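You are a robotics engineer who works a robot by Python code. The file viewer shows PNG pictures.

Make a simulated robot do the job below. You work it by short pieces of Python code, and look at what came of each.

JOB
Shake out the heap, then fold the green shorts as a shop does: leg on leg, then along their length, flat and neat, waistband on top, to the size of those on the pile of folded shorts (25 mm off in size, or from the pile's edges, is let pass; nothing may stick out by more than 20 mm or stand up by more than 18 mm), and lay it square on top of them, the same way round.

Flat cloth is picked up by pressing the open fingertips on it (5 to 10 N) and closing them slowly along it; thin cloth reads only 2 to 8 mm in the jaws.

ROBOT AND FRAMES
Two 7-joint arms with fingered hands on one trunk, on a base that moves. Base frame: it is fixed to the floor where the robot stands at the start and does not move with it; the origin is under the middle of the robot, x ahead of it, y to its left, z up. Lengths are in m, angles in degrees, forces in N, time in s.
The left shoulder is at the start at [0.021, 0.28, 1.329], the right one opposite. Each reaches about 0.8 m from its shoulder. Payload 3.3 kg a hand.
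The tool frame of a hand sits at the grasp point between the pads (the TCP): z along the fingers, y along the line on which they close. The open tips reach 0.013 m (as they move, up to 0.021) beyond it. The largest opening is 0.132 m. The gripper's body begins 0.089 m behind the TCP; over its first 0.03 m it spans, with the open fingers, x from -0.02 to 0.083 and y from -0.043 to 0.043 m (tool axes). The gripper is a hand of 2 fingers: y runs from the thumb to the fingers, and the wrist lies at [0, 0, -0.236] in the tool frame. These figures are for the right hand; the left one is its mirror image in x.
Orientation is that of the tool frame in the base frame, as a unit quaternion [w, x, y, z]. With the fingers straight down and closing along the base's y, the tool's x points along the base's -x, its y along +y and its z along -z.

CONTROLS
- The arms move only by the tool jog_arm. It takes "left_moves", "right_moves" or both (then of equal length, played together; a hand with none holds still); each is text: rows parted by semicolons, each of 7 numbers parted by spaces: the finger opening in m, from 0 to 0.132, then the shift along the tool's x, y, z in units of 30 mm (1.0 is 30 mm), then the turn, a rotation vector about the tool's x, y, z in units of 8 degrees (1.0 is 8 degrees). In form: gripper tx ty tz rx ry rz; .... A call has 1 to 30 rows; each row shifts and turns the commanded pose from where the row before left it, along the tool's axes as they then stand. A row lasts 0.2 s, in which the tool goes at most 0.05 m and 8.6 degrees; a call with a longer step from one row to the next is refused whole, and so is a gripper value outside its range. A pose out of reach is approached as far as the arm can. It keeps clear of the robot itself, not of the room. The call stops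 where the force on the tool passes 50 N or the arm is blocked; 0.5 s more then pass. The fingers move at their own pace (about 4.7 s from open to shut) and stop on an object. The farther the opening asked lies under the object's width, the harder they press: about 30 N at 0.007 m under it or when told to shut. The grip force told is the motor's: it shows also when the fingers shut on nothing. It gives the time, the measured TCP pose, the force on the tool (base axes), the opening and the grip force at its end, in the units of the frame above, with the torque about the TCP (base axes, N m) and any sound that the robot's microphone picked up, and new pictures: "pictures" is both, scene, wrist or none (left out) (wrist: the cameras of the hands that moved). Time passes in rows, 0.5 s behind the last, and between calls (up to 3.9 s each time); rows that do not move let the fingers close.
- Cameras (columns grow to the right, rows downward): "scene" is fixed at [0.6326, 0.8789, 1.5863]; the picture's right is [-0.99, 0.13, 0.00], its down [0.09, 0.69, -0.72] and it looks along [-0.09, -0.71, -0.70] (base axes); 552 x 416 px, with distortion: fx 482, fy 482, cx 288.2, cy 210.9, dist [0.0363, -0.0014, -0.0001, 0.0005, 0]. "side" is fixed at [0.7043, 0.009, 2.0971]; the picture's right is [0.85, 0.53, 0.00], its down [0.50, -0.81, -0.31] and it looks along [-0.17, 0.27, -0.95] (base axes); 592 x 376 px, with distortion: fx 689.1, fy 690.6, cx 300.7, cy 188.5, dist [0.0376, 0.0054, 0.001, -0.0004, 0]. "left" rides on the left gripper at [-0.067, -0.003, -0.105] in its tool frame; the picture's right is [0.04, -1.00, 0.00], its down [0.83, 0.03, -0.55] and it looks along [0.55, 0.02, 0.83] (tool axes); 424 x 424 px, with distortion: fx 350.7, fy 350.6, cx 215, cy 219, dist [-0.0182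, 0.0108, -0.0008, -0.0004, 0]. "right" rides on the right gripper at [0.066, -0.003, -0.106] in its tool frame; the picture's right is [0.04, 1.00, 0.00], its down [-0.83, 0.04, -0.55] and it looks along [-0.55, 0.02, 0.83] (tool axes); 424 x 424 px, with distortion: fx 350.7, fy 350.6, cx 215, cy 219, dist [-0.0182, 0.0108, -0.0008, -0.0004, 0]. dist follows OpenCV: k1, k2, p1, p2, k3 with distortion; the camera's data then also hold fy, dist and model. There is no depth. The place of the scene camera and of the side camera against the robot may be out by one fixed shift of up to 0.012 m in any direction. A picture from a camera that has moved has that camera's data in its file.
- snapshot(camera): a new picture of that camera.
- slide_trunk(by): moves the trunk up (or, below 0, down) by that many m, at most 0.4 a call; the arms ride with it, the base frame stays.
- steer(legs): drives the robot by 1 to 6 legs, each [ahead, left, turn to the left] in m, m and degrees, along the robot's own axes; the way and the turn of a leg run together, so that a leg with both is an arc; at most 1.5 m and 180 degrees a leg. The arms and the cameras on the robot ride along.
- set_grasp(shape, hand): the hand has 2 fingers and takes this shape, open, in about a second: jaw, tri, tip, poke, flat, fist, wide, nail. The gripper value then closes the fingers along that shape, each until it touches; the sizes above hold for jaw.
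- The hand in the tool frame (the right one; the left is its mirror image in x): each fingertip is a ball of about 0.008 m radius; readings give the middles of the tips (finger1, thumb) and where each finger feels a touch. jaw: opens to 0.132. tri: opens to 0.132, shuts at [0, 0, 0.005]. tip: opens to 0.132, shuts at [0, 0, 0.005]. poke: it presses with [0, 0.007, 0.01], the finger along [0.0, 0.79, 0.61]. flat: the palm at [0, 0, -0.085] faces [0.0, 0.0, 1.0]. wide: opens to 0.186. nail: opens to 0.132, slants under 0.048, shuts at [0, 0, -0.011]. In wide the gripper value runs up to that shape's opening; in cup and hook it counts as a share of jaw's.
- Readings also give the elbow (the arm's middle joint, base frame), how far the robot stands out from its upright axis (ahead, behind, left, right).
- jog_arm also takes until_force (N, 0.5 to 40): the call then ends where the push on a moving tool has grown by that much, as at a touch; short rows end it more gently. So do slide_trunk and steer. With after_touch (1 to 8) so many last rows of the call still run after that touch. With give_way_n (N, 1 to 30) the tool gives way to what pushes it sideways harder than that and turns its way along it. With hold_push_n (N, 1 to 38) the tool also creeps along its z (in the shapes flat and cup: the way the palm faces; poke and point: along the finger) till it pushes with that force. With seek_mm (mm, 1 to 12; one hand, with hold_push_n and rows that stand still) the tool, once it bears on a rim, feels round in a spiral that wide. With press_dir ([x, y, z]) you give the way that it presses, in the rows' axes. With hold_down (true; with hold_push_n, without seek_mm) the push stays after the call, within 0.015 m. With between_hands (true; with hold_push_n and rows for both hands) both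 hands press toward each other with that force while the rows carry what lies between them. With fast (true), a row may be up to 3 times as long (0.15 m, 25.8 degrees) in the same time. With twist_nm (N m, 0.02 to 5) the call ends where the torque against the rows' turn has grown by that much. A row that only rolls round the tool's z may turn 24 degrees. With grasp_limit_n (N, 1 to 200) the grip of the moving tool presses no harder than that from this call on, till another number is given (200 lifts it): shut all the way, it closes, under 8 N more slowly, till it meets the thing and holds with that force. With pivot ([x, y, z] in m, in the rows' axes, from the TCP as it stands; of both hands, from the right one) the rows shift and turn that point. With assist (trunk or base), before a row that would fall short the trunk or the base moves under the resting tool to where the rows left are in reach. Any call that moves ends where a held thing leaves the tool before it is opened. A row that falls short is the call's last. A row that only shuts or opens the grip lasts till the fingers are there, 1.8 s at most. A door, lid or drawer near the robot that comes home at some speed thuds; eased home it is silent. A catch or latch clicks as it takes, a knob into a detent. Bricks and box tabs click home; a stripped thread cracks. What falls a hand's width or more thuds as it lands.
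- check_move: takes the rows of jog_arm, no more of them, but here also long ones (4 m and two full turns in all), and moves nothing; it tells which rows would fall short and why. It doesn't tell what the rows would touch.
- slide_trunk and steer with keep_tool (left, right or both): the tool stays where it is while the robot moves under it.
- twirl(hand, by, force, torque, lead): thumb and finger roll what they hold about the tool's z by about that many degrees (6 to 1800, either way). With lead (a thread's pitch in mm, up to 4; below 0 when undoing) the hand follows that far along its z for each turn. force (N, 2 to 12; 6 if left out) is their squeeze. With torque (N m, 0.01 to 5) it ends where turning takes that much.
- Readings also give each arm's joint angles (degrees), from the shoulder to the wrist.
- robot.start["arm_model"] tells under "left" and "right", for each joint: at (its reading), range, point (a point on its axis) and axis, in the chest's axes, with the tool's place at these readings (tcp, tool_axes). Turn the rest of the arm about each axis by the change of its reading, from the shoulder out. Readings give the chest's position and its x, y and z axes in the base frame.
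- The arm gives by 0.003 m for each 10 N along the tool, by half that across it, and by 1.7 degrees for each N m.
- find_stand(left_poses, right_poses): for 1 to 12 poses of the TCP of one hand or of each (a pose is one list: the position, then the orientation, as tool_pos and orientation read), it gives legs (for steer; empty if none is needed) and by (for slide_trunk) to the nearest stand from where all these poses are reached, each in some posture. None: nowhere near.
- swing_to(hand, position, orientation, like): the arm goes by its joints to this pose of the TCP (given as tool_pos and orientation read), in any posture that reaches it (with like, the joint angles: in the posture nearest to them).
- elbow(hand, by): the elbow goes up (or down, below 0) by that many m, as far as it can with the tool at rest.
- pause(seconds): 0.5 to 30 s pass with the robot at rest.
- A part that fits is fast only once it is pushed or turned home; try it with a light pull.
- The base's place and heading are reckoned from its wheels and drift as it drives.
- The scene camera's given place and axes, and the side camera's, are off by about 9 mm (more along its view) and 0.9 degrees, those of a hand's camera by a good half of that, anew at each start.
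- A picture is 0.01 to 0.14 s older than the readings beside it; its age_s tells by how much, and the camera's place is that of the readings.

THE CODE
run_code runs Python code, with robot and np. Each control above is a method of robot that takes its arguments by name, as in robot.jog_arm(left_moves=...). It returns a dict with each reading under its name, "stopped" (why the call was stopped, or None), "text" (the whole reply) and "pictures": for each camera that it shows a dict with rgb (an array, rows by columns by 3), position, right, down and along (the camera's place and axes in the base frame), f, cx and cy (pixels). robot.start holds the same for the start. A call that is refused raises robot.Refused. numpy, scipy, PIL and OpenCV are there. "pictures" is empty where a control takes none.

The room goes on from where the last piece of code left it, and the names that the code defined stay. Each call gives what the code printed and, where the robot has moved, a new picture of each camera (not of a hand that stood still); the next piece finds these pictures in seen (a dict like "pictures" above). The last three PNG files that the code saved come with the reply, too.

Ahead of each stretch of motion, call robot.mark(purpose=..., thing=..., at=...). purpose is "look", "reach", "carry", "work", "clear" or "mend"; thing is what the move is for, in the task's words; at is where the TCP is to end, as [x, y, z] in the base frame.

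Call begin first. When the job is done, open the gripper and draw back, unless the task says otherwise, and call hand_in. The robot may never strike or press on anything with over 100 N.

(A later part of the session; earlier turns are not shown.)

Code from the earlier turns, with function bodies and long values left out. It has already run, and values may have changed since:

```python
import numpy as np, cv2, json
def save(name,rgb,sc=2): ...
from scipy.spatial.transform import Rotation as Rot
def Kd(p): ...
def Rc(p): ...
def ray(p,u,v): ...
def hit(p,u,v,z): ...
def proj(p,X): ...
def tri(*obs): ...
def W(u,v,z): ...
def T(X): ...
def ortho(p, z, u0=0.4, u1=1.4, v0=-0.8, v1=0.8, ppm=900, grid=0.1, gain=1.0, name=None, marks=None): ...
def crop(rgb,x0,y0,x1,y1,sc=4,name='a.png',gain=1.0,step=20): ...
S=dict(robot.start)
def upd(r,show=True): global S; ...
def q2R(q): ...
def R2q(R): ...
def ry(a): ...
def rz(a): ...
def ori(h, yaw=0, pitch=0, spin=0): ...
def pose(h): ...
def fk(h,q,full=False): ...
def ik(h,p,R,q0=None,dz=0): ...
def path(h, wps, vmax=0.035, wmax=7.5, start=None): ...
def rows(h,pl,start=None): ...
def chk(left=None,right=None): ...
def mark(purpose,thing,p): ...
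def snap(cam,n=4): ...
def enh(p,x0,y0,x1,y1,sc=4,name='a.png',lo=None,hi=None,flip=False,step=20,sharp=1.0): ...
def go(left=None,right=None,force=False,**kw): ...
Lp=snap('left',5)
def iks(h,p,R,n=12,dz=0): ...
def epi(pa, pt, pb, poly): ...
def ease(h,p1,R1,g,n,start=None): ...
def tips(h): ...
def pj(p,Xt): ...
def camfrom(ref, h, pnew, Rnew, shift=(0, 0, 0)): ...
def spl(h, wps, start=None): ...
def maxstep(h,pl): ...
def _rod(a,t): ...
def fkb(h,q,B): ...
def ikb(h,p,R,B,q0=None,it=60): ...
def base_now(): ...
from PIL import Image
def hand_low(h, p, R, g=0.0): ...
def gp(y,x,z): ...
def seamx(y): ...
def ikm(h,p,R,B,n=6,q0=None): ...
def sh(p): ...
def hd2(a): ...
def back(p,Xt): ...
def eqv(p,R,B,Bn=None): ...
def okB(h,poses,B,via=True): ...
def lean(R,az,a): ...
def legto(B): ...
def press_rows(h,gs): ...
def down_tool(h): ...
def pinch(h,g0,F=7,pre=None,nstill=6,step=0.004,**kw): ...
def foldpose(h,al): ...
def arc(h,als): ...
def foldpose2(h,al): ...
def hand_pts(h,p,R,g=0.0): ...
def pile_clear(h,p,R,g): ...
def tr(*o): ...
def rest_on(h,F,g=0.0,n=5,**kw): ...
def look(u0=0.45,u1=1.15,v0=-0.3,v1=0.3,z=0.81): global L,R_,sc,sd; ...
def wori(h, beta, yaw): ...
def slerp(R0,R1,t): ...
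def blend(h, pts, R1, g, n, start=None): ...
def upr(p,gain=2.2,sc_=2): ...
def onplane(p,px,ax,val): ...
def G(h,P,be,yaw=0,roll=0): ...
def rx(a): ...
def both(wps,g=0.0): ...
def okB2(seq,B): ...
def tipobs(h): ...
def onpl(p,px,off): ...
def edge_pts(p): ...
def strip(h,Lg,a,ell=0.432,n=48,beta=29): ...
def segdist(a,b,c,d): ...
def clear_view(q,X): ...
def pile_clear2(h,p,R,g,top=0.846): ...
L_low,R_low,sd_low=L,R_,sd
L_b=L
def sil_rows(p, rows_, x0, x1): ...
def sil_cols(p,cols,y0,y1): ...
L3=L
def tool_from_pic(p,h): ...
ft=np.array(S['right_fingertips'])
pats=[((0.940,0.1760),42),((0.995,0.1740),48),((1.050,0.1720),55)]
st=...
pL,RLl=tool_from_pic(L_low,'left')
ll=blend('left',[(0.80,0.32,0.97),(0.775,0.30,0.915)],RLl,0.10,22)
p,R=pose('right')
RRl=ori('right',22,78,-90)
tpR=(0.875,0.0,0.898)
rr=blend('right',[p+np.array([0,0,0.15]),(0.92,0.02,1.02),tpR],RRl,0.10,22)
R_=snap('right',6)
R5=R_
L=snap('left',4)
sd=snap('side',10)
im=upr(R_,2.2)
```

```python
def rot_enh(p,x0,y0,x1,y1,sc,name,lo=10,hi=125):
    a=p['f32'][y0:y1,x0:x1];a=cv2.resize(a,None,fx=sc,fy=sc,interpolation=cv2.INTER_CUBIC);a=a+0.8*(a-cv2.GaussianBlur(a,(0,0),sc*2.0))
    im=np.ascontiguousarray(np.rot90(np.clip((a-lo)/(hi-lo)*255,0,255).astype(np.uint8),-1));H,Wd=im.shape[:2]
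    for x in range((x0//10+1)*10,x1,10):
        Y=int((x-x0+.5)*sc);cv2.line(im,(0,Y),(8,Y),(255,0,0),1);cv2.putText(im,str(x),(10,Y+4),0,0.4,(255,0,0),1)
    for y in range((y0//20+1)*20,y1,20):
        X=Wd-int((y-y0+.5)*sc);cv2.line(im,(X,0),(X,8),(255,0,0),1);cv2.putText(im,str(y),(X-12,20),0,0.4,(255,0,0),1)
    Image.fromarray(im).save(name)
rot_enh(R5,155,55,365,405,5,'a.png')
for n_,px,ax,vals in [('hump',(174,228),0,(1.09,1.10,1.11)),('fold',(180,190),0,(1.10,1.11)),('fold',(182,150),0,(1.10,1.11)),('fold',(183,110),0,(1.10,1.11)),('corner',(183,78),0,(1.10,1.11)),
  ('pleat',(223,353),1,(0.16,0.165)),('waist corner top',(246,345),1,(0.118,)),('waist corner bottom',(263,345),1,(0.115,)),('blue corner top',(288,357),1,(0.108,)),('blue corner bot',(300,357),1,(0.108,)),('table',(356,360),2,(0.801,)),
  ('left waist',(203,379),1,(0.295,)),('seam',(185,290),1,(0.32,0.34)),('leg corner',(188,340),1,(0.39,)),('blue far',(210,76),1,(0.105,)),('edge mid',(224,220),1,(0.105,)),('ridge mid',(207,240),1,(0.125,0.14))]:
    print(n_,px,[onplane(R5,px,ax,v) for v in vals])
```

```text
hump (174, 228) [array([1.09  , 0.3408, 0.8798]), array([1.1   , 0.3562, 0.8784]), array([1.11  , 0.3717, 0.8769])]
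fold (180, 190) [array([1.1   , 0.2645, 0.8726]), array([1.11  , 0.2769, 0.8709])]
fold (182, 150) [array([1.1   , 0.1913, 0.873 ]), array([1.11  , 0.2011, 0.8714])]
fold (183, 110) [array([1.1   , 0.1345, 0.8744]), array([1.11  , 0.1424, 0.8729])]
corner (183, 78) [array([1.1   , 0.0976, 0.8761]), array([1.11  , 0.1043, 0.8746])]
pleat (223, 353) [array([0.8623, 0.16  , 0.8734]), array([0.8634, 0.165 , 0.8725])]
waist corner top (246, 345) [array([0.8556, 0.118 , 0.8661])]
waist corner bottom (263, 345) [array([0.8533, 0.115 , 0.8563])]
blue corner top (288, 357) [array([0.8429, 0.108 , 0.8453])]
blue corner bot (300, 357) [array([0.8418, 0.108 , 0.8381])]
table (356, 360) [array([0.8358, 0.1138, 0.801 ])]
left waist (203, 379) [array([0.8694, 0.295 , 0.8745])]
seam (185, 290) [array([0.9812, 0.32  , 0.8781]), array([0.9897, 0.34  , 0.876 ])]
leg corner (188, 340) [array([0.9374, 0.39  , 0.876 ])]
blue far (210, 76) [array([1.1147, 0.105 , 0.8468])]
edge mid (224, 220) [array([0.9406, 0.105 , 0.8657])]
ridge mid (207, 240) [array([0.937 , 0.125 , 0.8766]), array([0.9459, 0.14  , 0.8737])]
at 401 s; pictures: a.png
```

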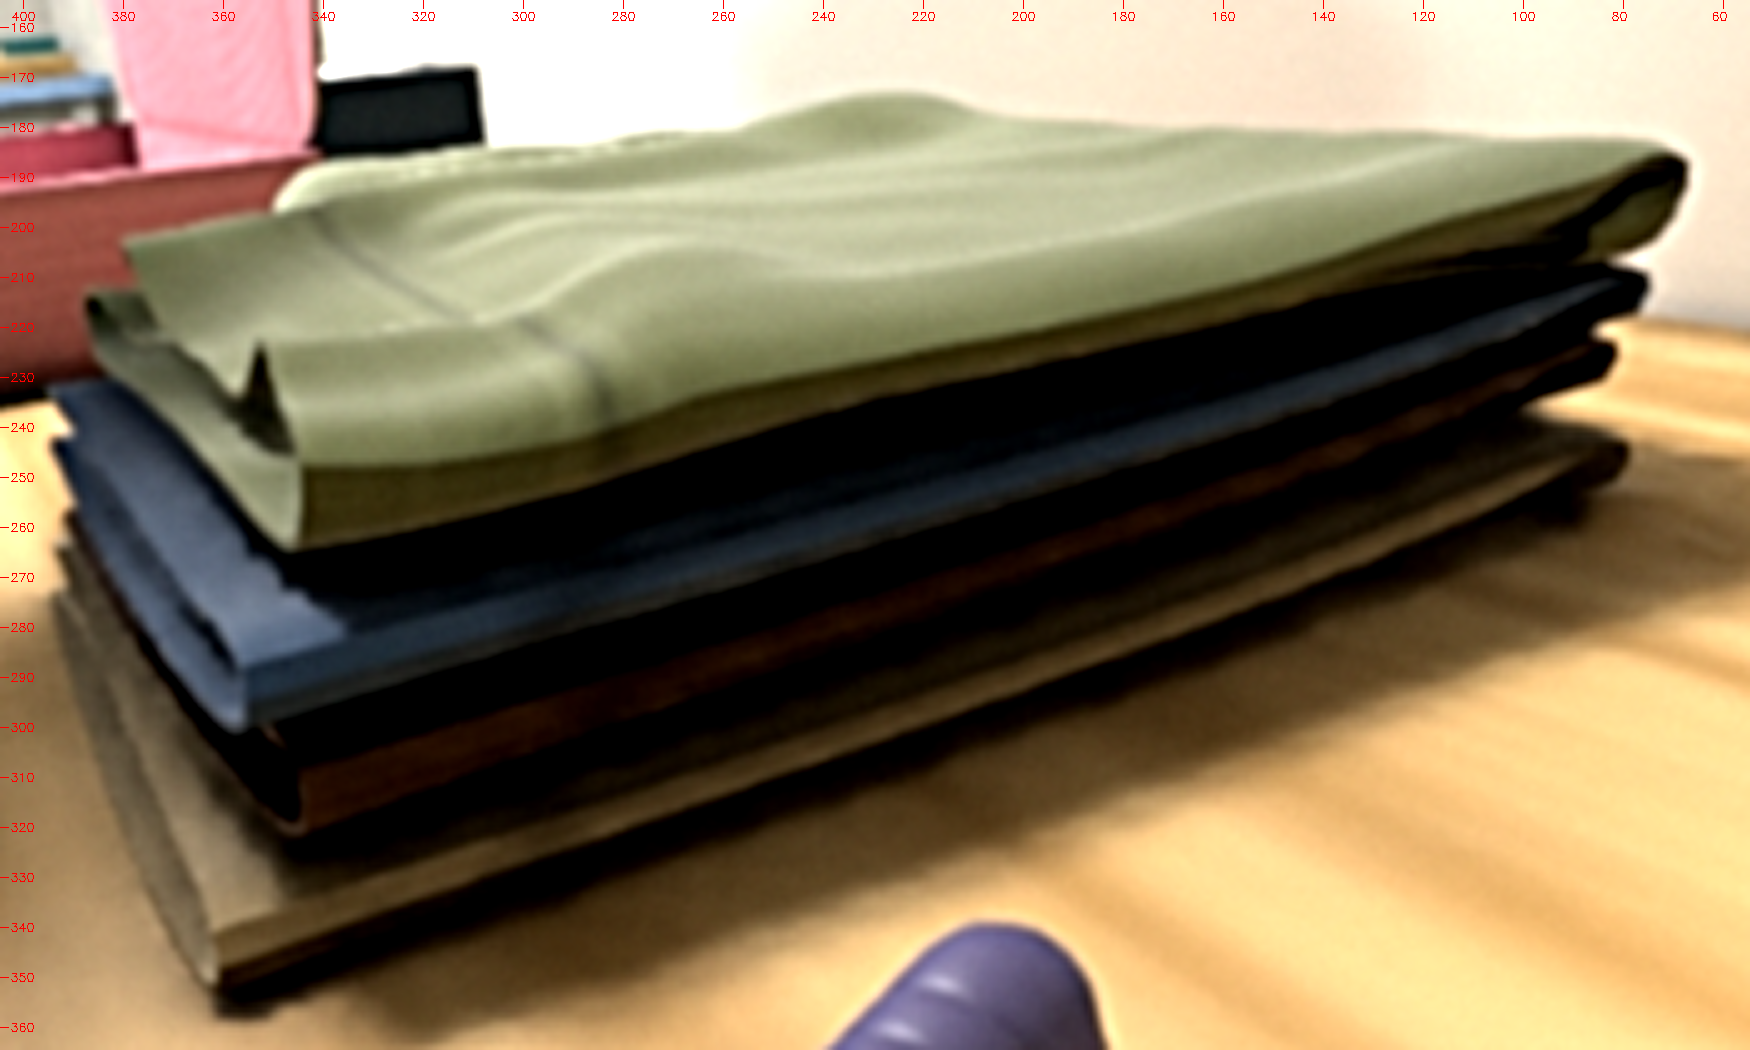

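```python
print('leg corner',tr((L_b,218,381),(R5,190,343)), tr((L_b,218,381),(L,222,229)))
print('waist top corner',tr((L,303,70),(R5,203,379)),'lower',tr((L,326,94),(R5,214,387)))
Image.fromarray(upr(L,2.2)).save('a.png')
ortho(L,0.866,0.80,1.16,0.22,0.47,ppm=2400,gain=2.2,name='b.png',grid=0.05)
ortho(Lp,0.846,0.80,1.16,0.05,0.47,ppm=2000,gain=2.2,name='c.png',grid=0.05)
```

```text
leg corner (array([0.9277, 0.3882, 0.8709]), array([0.0057, 0.0057])) (array([0.9291, 0.3968, 0.8647]), array([0.002, 0.002]))
waist top corner (array([0.8663, 0.2946, 0.8732]), array([0.0033, 0.0033])) lower (array([0.8596, 0.3077, 0.8617]), array([0.0024, 0.0024]))
at 401 s; pictures: a.png, b.png, c.png
```

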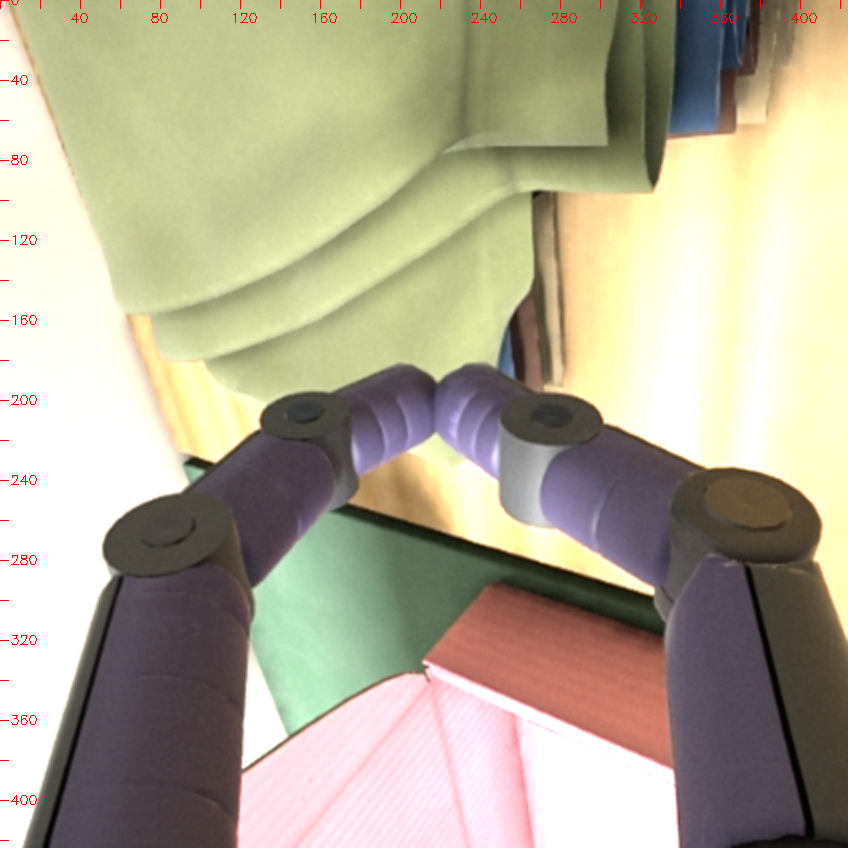

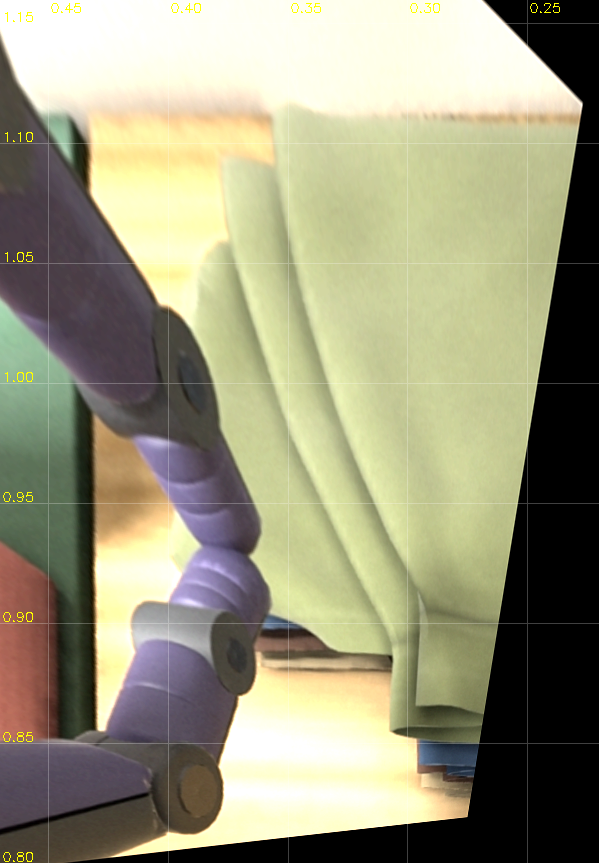

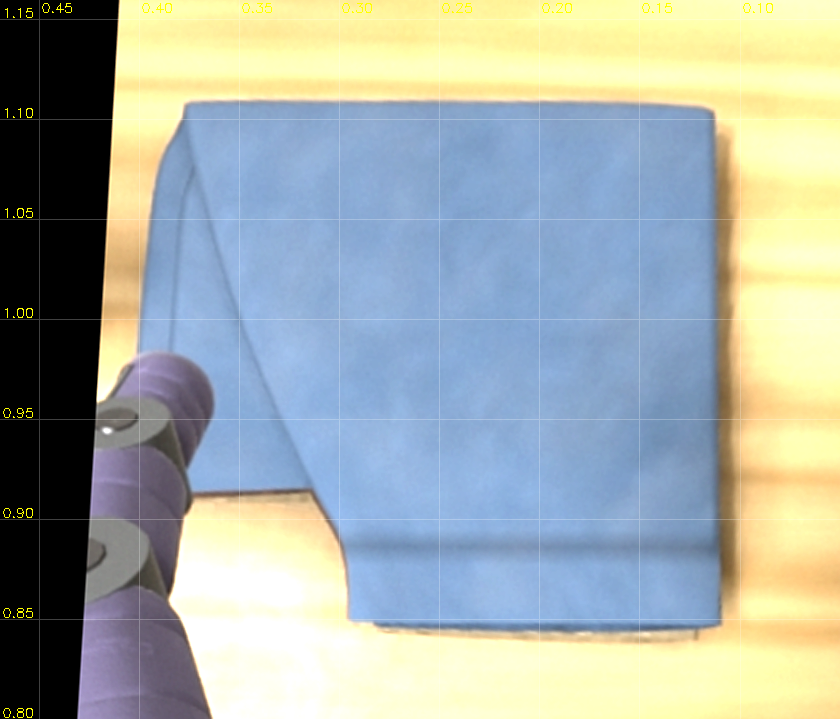

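```python
RL3=ori('left',-2,52,-90)
tp=(0.962,0.383,0.880)
ll=blend('left',[(0.955,0.383,0.955),tp],RL3,0,9)
chk(ll,None)
mark('work','green shorts: pat the legs edge flat',(0.962,0.383,0.867))
go(ll,None)
p,R=pose('left')
go([(p+np.array([0,0,-0.004*i]),R,0.0) for i in range(1,6)],None,until_force=4.0)
R_=snap('right',6);L=snap('left',4)
rot_enh(R_,135,155,300,424,5,'a.png')
Image.fromarray(upr(L,2.2)).save('b.png')
```

```text
every row is in reach
left fingertips at the last pose, as now bent (base frame): [[0.376, 0.973, 0.882], [0.369, 0.966, 0.873]]
stopped: None t 402.8
left uvz [0.9618 0.3835 0.8796] F [-1.8 -1.6  2.1] w 0.0 gf 30.2 q [94.0, 40.1, -101.9, 111.4, -50.8, -49.2, 142.9]
right uvz [8.749e-01 5.000e-04 8.967e-01] F [-0.  -0.4  0.3] w 0.1003 gf 0.0 q [49.5, 43.4, -105.8, 131.8, 71.3, -43.8, -160.6]
stopped: stopped in row 5 (left hand): the force on the tool changed by as much as was asked; the commanded pose now lies on the row's line, as far along as the tool got t 404.6
left uvz [0.9622 0.3832 0.8653] F [-2.2 -1.8  4.1] w 0.0 gf 29.8 q [92.5, 40.1, -103.9, 110.3, -46.0, -50.1, 139.8]
right uvz [8.749e-01 5.000e-04 8.967e-01] F [-0.2 -0.6 -0.1] w 0.1003 gf 0.0 q [49.5, 43.4, -105.9, 131.6, 71.2, -43.8, -160.4]
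at 405 s; pictures: scene, left, side, a.png, b.png
```

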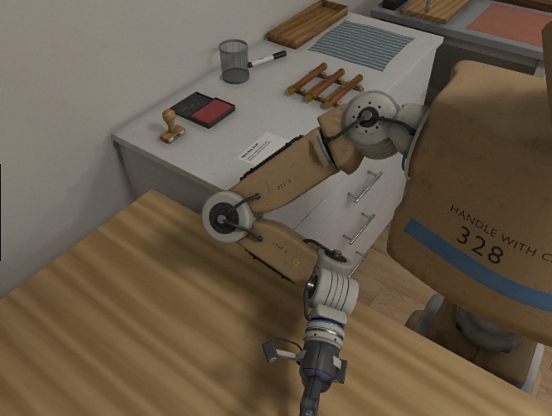

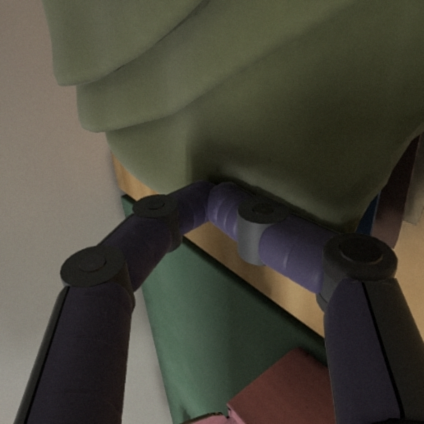

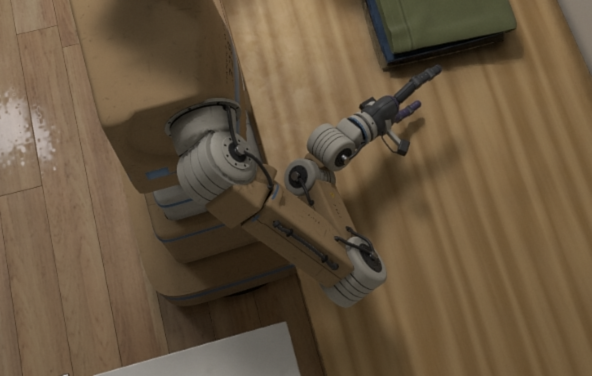

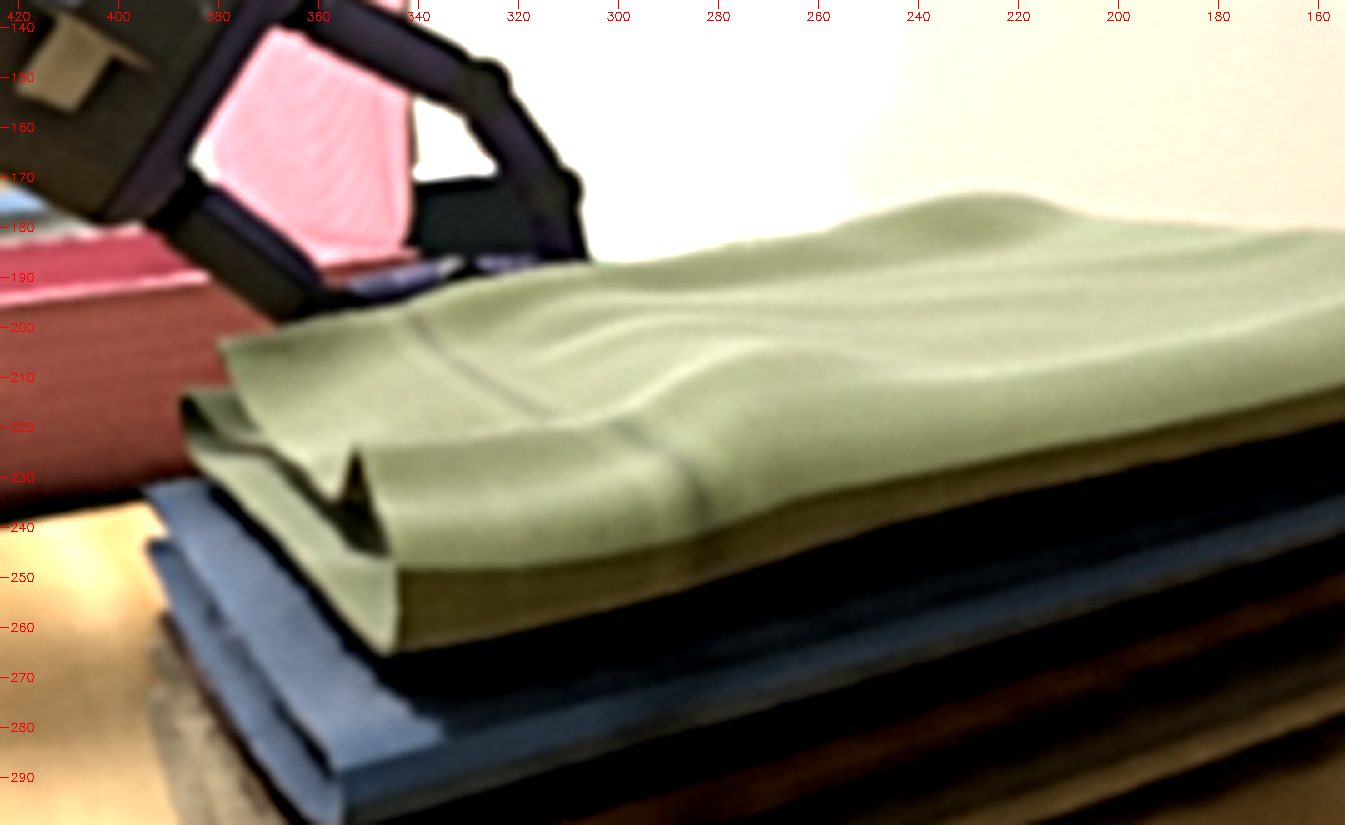

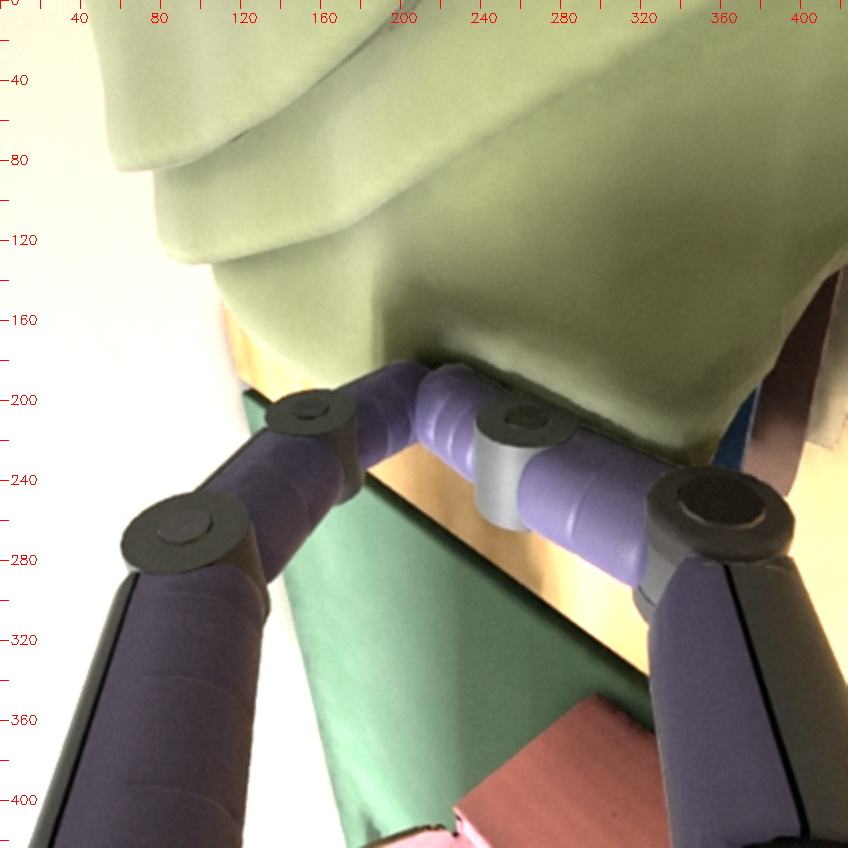

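```python
st=pose('left');ll=[]
for pp,n in [((1.022,0.383,0.8648),7),((1.110,0.349,0.8695),9)]:
    seg=blend('left',[(st[0][0],st[0][1],0.925),(pp[0],pp[1],0.93),pp],RL3,0,n,start=st);seg+=[seg[-1]]*3;ll+=seg;st=seg[-1]
mark('work','green shorts: pat the legs edge and fold flat',ll[-1][0])
go(ll,None)
R_=snap('right',6);L=snap('left',4)
rot_enh(R_,135,135,300,424,5,'a.png')
Image.fromarray(upr(L,2.2)).save('b.png')
```

```text
stopped: None t 409.4
left uvz [1.1092 0.348  0.8696] F [-3.1 -1.4  3.7] w 0.0 gf 29.3 q [89.9, 17.7, -101.8, 61.2, -34.3, -28.0, 120.0]
right uvz [8.750e-01 1.000e-04 8.966e-01] F [-0.1 -0.5  0.1] w 0.1003 gf 0.0 q [49.4, 43.4, -105.9, 131.6, 71.3, -43.7, -160.5]
at 411 s; pictures: scene, left, side, a.png, b.png
```

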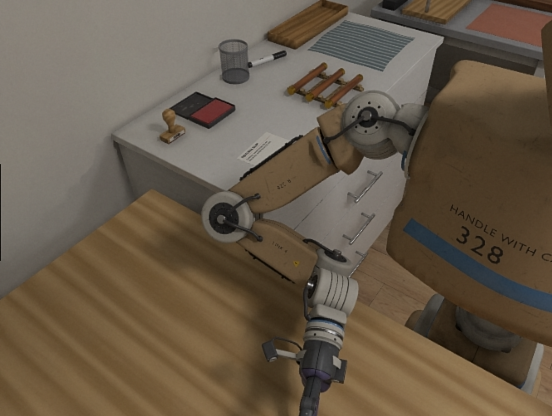

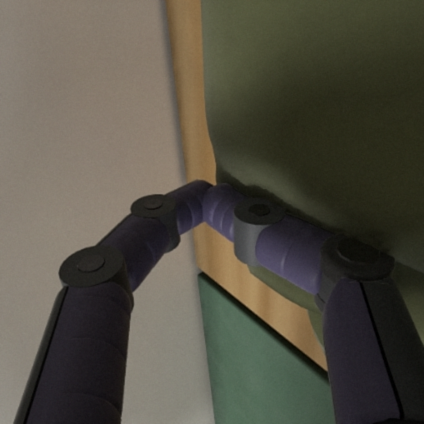

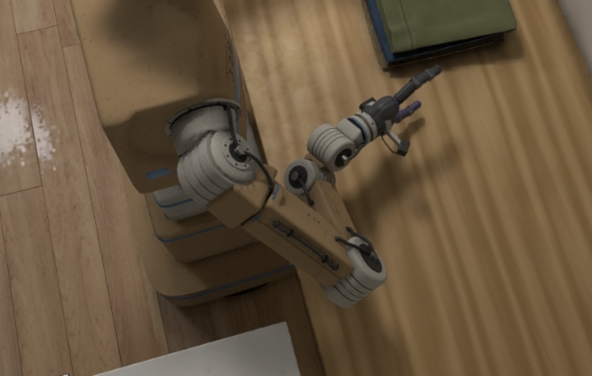

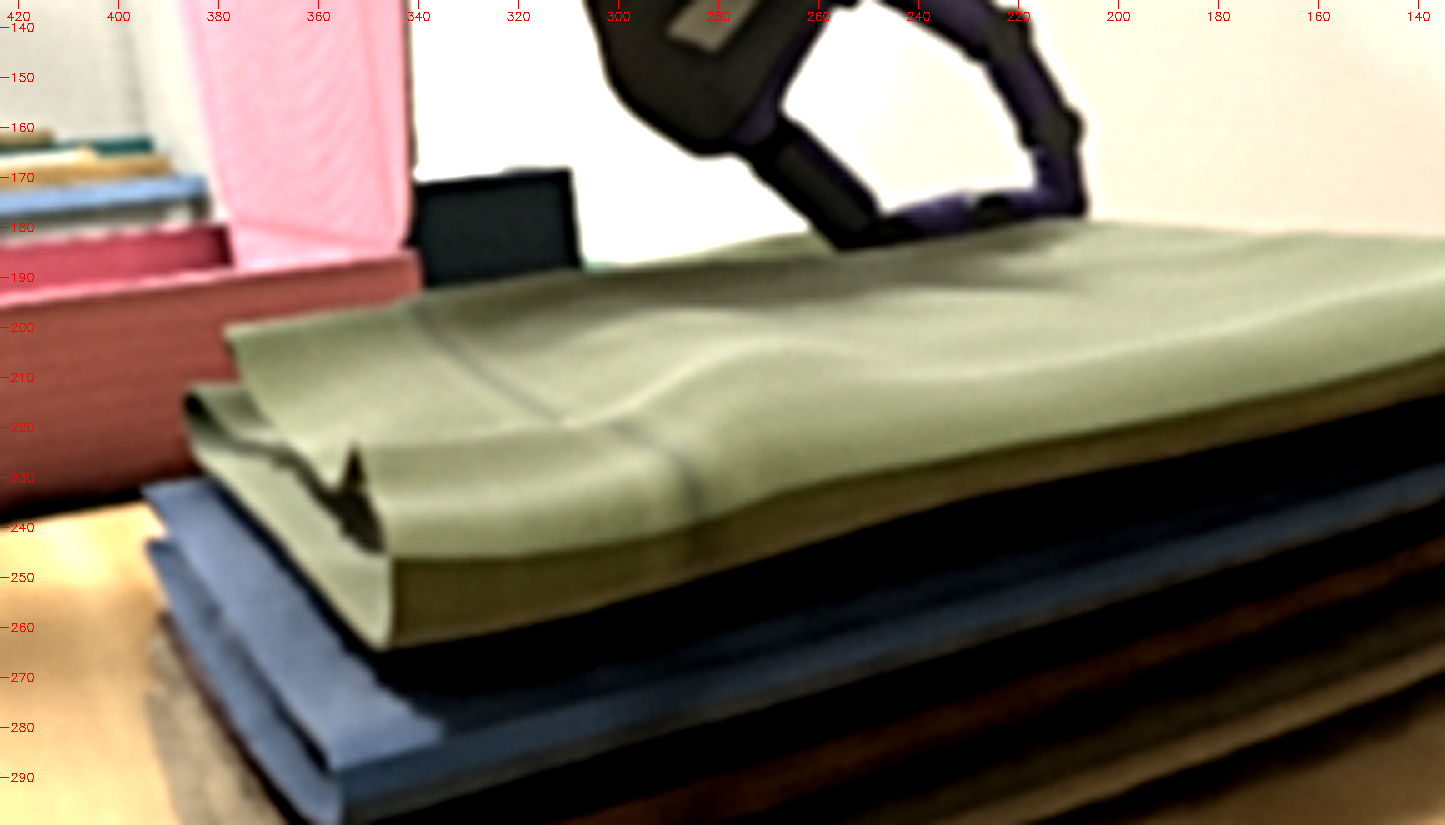

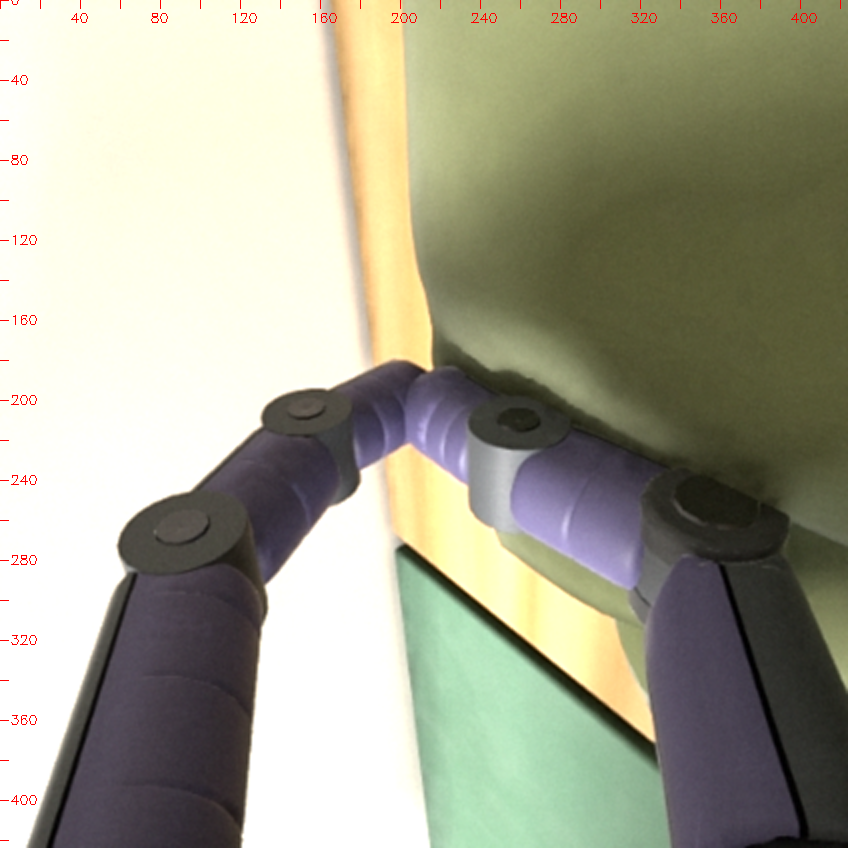

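```python
st=pose('left')
pp=(0.889,0.270,0.8680)
ll=blend('left',[(st[0][0],st[0][1],0.95),(pp[0],pp[1],0.96),pp],ori('left',-8,38,-90),0,15)
ll+=[ll[-1]]
ll+=ease('left',(0.887,0.281,0.8676),ll[-1][1],0,4,start=ll[-1])
chk(ll,None)
mark('work','green shorts: smooth the waistband',ll[-1][0])
go(ll,None)
R_=snap('right',6);L=snap('left',4)
rot_enh(R_,135,55,320,424,4,'a.png')
Image.fromarray(upr(L,2.2)).save('b.png')
```

```text
every row is in reach
left fingertips at the last pose, as now bent (base frame): [[0.403, 0.851, 0.866], [0.395, 0.845, 0.865]]
stopped: None t 417.6
left uvz [0.8877 0.2823 0.8668] F [-1.5 -2.2  2.5] w 0.0 gf 30.0 q [100.0, 20.0, -101.4, 114.5, -74.7, -35.5, 172.7]
right uvz [ 8.749e-01 -1.000e-04  8.966e-01] F [-0.2 -0.5  0.1] w 0.1003 gf 0.0 q [49.4, 43.4, -106.0, 131.5, 71.2, -43.6, -160.3]
at 418 s; pictures: scene, left, side, a.png, b.png
```

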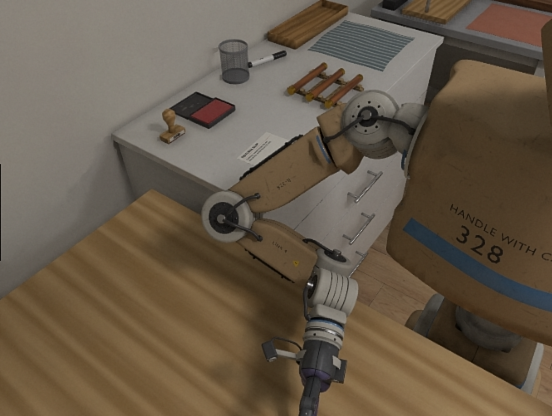

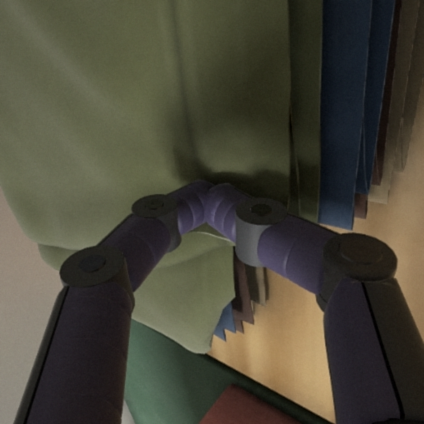

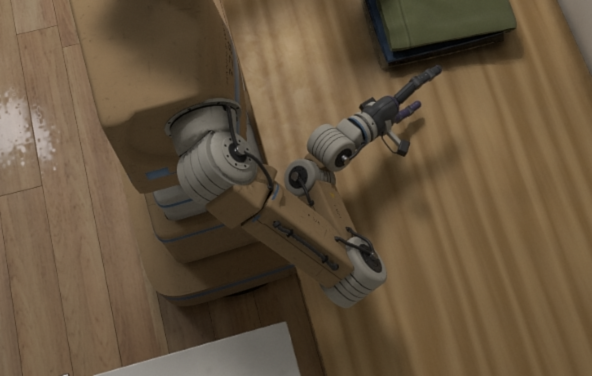

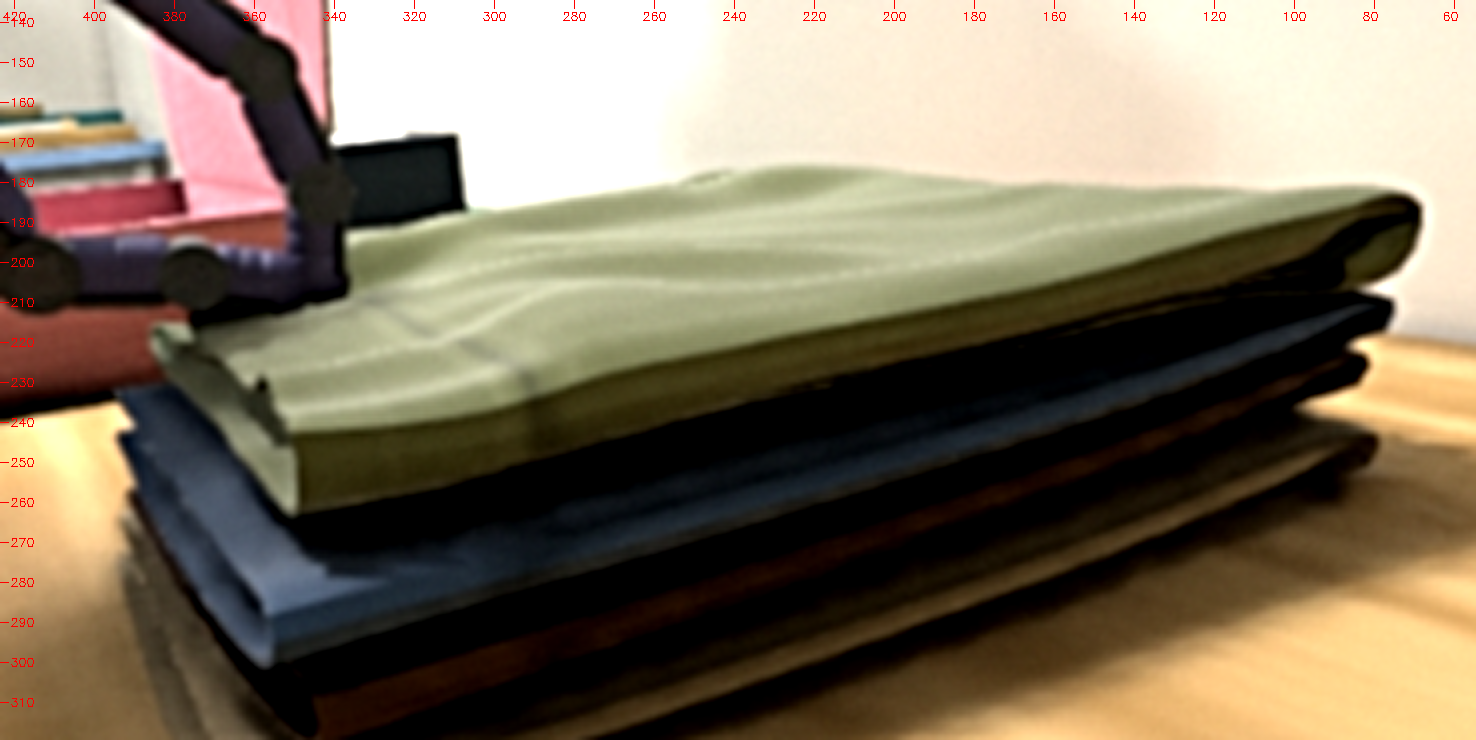

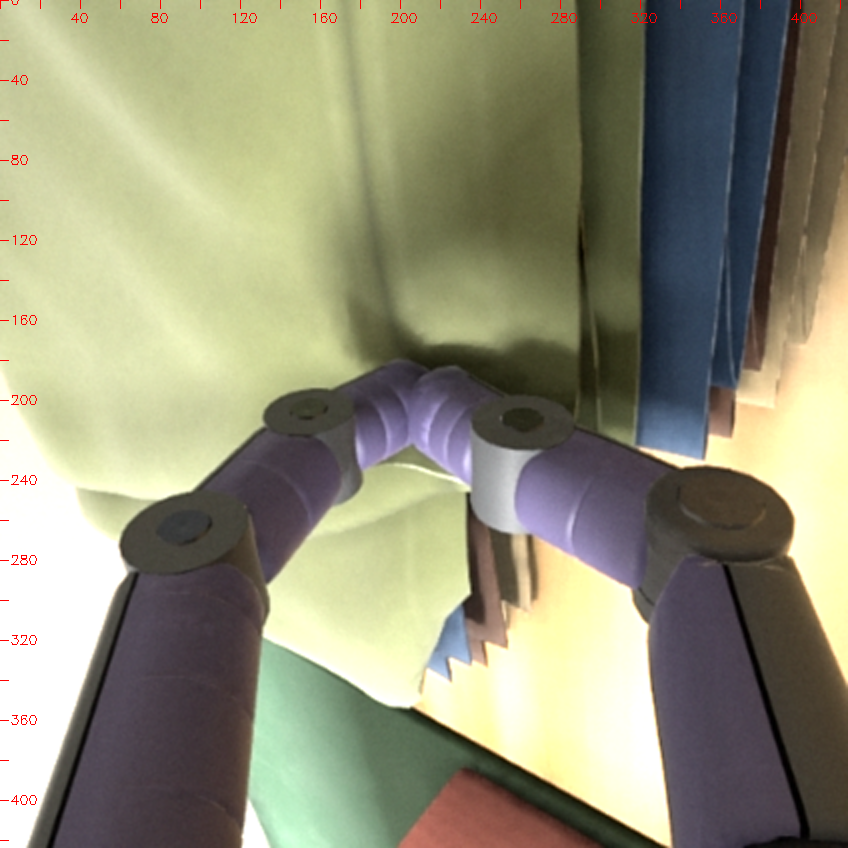

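```python
p,R=pose('left')
RLt=ori('left',-15,44,0);tp=(0.935,0.275,1.13)
ll=blend('left',[p+np.array([0.005,0,0.12]),tp],RLt,0.132,19)
ll=[(a,b,0.0 if i<4 else 0.132) for i,(a,b,g) in enumerate(ll)]
chk(ll,None)
print([ (x[0].round(3).tolist(),round(hand_low('left',x[0],x[1],min(0.132,max(0,i-3)*0.012)),3)) for i,x in enumerate(ll)])
```

```text
left hand would fall short: row 3, 4, 5, 6, 7, 8, 9, 10, 11, 12, 13, 14, 15, 16, 17, 18, 19 (row 3: joint 5, 7 at its end (1 is at the shoulder); short by 0.007 m and 2.0 degrees; another posture of the arm reaches the last pose; with assist the robot looks for a place from which the rows are in reach)
left fingertips at the last pose, as now bent (base frame): [[0.433, 0.882, 1.125], [0.434, 0.873, 1.129]]
[([0.888, 0.282, 0.872], np.float64(0.855)), ([0.888, 0.282, 0.878], np.float64(0.861)), ([0.889, 0.282, 0.886], np.float64(0.868)), ([0.889, 0.282, 0.895], np.float64(0.878)), ([0.89, 0.282, 0.908], np.float64(0.887)), ([0.892, 0.282, 0.923], np.float64(0.899)), ([0.894, 0.282, 0.94], np.float64(0.914)), ([0.897, 0.281, 0.96], np.float64(0.931)), ([0.9, 0.281, 0.982], np.float64(0.951)), ([0.904, 0.28, 1.004], np.float64(0.973)), ([0.908, 0.279, 1.026], np.float64(0.996)), ([0.913, 0.279, 1.047], np.float64(1.019)), ([0.918, 0.278, 1.066], np.float64(1.04)), ([0.922, 0.277, 1.083], np.float64(1.059)), ([0.926, 0.277, 1.097], np.float64(1.076)), ([0.929, 0.276, 1.108], np.float64(1.09)), ([0.931, 0.276, 1.117], np.float64(1.102)), ([0.933, 0.275, 1.124], np.float64(1.111)), ([0.935, 0.275, 1.13], np.float64(1.118))]
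at 418 s; pictures: scene, side
```

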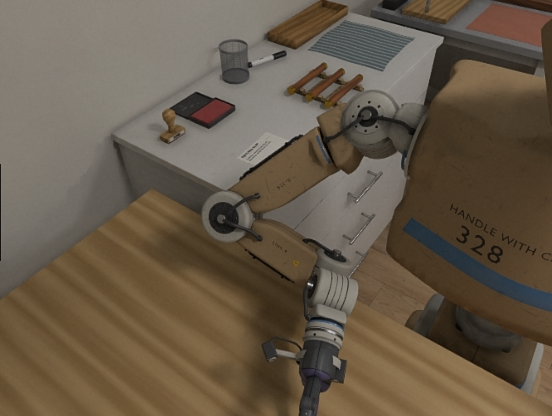

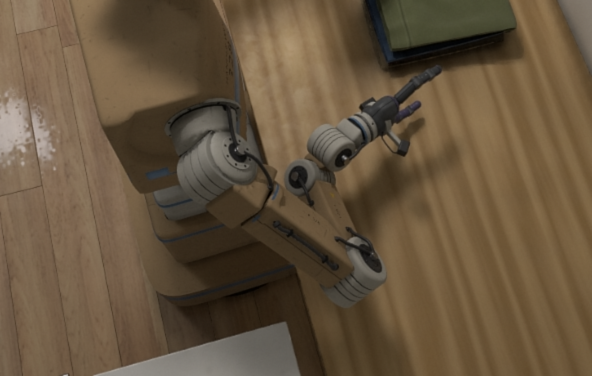

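```python
p,R=pose('left')
for yaw,pt,sp,tp in [(-60,38,-25,(0.97,0.25,1.12)),(-50,40,-35,(0.97,0.24,1.12)),(-45,35,-50,(0.95,0.22,1.12)),(-70,36,-20,(0.97,0.25,1.12))]:
    Rk=ori('left',yaw,pt,sp)
    c=np.array(tp)+Rk@np.array([-0.067,-0.003,-0.105]);d=Rk@np.array([0.55,0.02,0.83])
    print(yaw,pt,sp,'cam',c.round(3),'aim',(c+d*(0.865-c[2])/d[2]).round(3),'turn',np.degrees(Rot.from_matrix(R.T@Rk).magnitude()).round())
    ll=blend('left',[p+np.array([0.005,0,0.12]),tp],Rk,0.132,14);chk(ll,None)
```

```text
-60 38 -25 cam [0.934 0.25  1.239] aim [1.044 0.257 0.865] turn 39.0
every row is in reach
left fingertips at the last pose, as now bent (base frame): [[0.482, 0.887, 1.116], [0.475, 0.881, 1.118]]
-50 40 -35 cam [0.921 0.234 1.235] aim [1.075 0.259 0.865] turn 34.0
every row is in reach
left fingertips at the last pose, as now bent (base frame): [[0.49, 0.881, 1.117], [0.483, 0.874, 1.118]]
-45 35 -50 cam [0.893 0.201 1.229] aim [1.08  0.271 0.865] turn 24.0
every row is in reach
left fingertips at the last pose, as now bent (base frame): [[0.491, 0.852, 1.117], [0.484, 0.846, 1.118]]
-70 36 -20 cam [0.942 0.252 1.241] aim [1.027 0.252 0.865] turn 41.0
every row is in reach
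left fingertips at the last pose, as now bent (base frame): [[0.483, 0.886, 1.116], [0.475, 0.881, 1.118]]
at 418 s; pictures: scene, side
```

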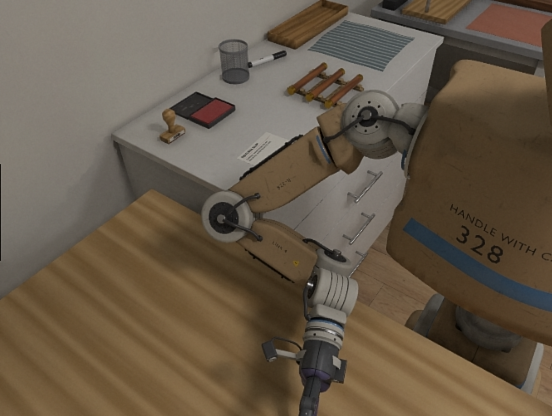

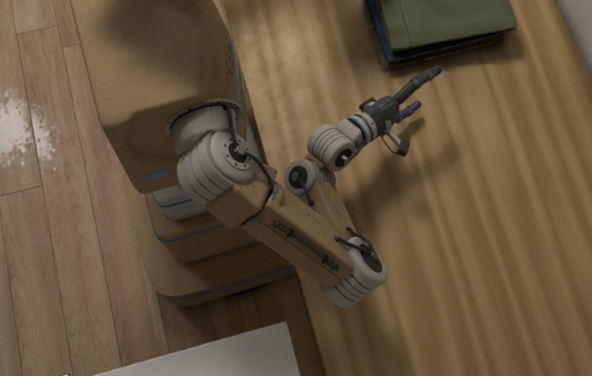

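```python
for px in [(5,370),(45,395),(45,352),(185,343),(186,378)]:
    print(px,[onplane(R5,px,0,u) for u in (0.95,1.0,1.05)])
print(tr((R5,185,343),(L3,212,333)))
print('elbow now',T(np.array(S['left_elbow'])))
Rk=ori('left',-68,36,-20);tp=(0.915,0.25,1.125)
ll=blend('left',[p+np.array([0.005,0,0.12]),tp],Rk,0.132,14)
B=base_now();q=None
for x in ll[1::3]:
    q,e1,e2=ikb('left',x[0],x[1],B,q);print(q,e1,fkb('left',q,B)[2][[3,5]].round(2).tolist())
```

```text
(5, 370) [array([0.95  , 0.4591, 1.1315]), array([1.    , 0.6511, 1.2039]), array([1.05  , 0.8431, 1.2762])]
(45, 395) [array([0.95  , 0.6797, 1.1359]), array([1.    , 0.9475, 1.2097]), array([1.05  , 1.2153, 1.2835])]
(45, 352) [array([0.95  , 0.3986, 1.0628]), array([1.    , 0.5699, 1.1116]), array([1.05  , 0.7411, 1.1603])]
(185, 343) [array([0.95  , 0.4507, 0.8756]), array([1.    , 0.6399, 0.8599]), array([1.05  , 0.829 , 0.8442])]
(186, 378) [array([0.95  , 0.7376, 0.8592]), array([1.    , 1.0254, 0.8379]), array([1.05  , 1.3131, 0.8166])]
(array([0.9647, 0.5154, 0.8685]), array([0.0029, 0.0029]))
elbow now [0.71233317 0.50356277 1.161     ]
[ 99.  23. -99. 110. -71. -30. 165.] 0.0 [[0.69, 0.51, 1.17], [0.75, 0.31, 1.08]]
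[104.  28. -93. 107. -71. -15. 161.] 0.0 [[0.68, 0.54, 1.19], [0.77, 0.33, 1.13]]
[111.  28. -86.  92. -73.   8. 155.] 0.0 [[0.67, 0.54, 1.23], [0.81, 0.35, 1.22]]
[117.  22. -86.  70. -77.  26. 147.] 0.0 [[0.67, 0.51, 1.26], [0.85, 0.37, 1.28]]
[122.  16. -90.  54. -80.  36. 141.] 0.0 [[0.66, 0.48, 1.28], [0.86, 0.38, 1.32]]
at 418 s; pictures: none, as the robot has not moved
```

```python
ll=[(a,b,0.0 if i<3 else 0.132) for i,(a,b,g) in enumerate(ll)]
mark('clear','green shorts',tp)
go(ll,None)
R_=snap('right',8);R6=R_;L=snap('left',8);L6=L;sd=snap('side',8)
rot_enh(R_,155,55,365,405,5,'a.png')
Image.fromarray(upr(L,2.0)).save('b.png')
a=ortho(L,0.864,0.80,1.16,0.05,0.47,ppm=2000,gain=2.0,grid=0.05);b=ortho(Lp,0.846,0.80,1.16,0.05,0.47,ppm=2000,gain=2.0,grid=0.05)
Image.fromarray(np.hstack([a,b])).save('c.png')
```

```text
stopped: None t 421.3
left uvz [0.9149 0.2496 1.1248] F [-0.8 -1.2  1. ] w 0.1308 gf 0.1 q [126.8, 19.9, -93.2, 64.6, -73.7, 38.0, 149.5]
right uvz [8.750e-01 1.000e-04 8.966e-01] F [-0.2 -0.3  0.1] w 0.1003 gf 0.0 q [49.5, 43.4, -105.8, 131.8, 71.3, -43.8, -160.7]
at 421 s; pictures: scene, left, side, a.png, b.png, c.png
```

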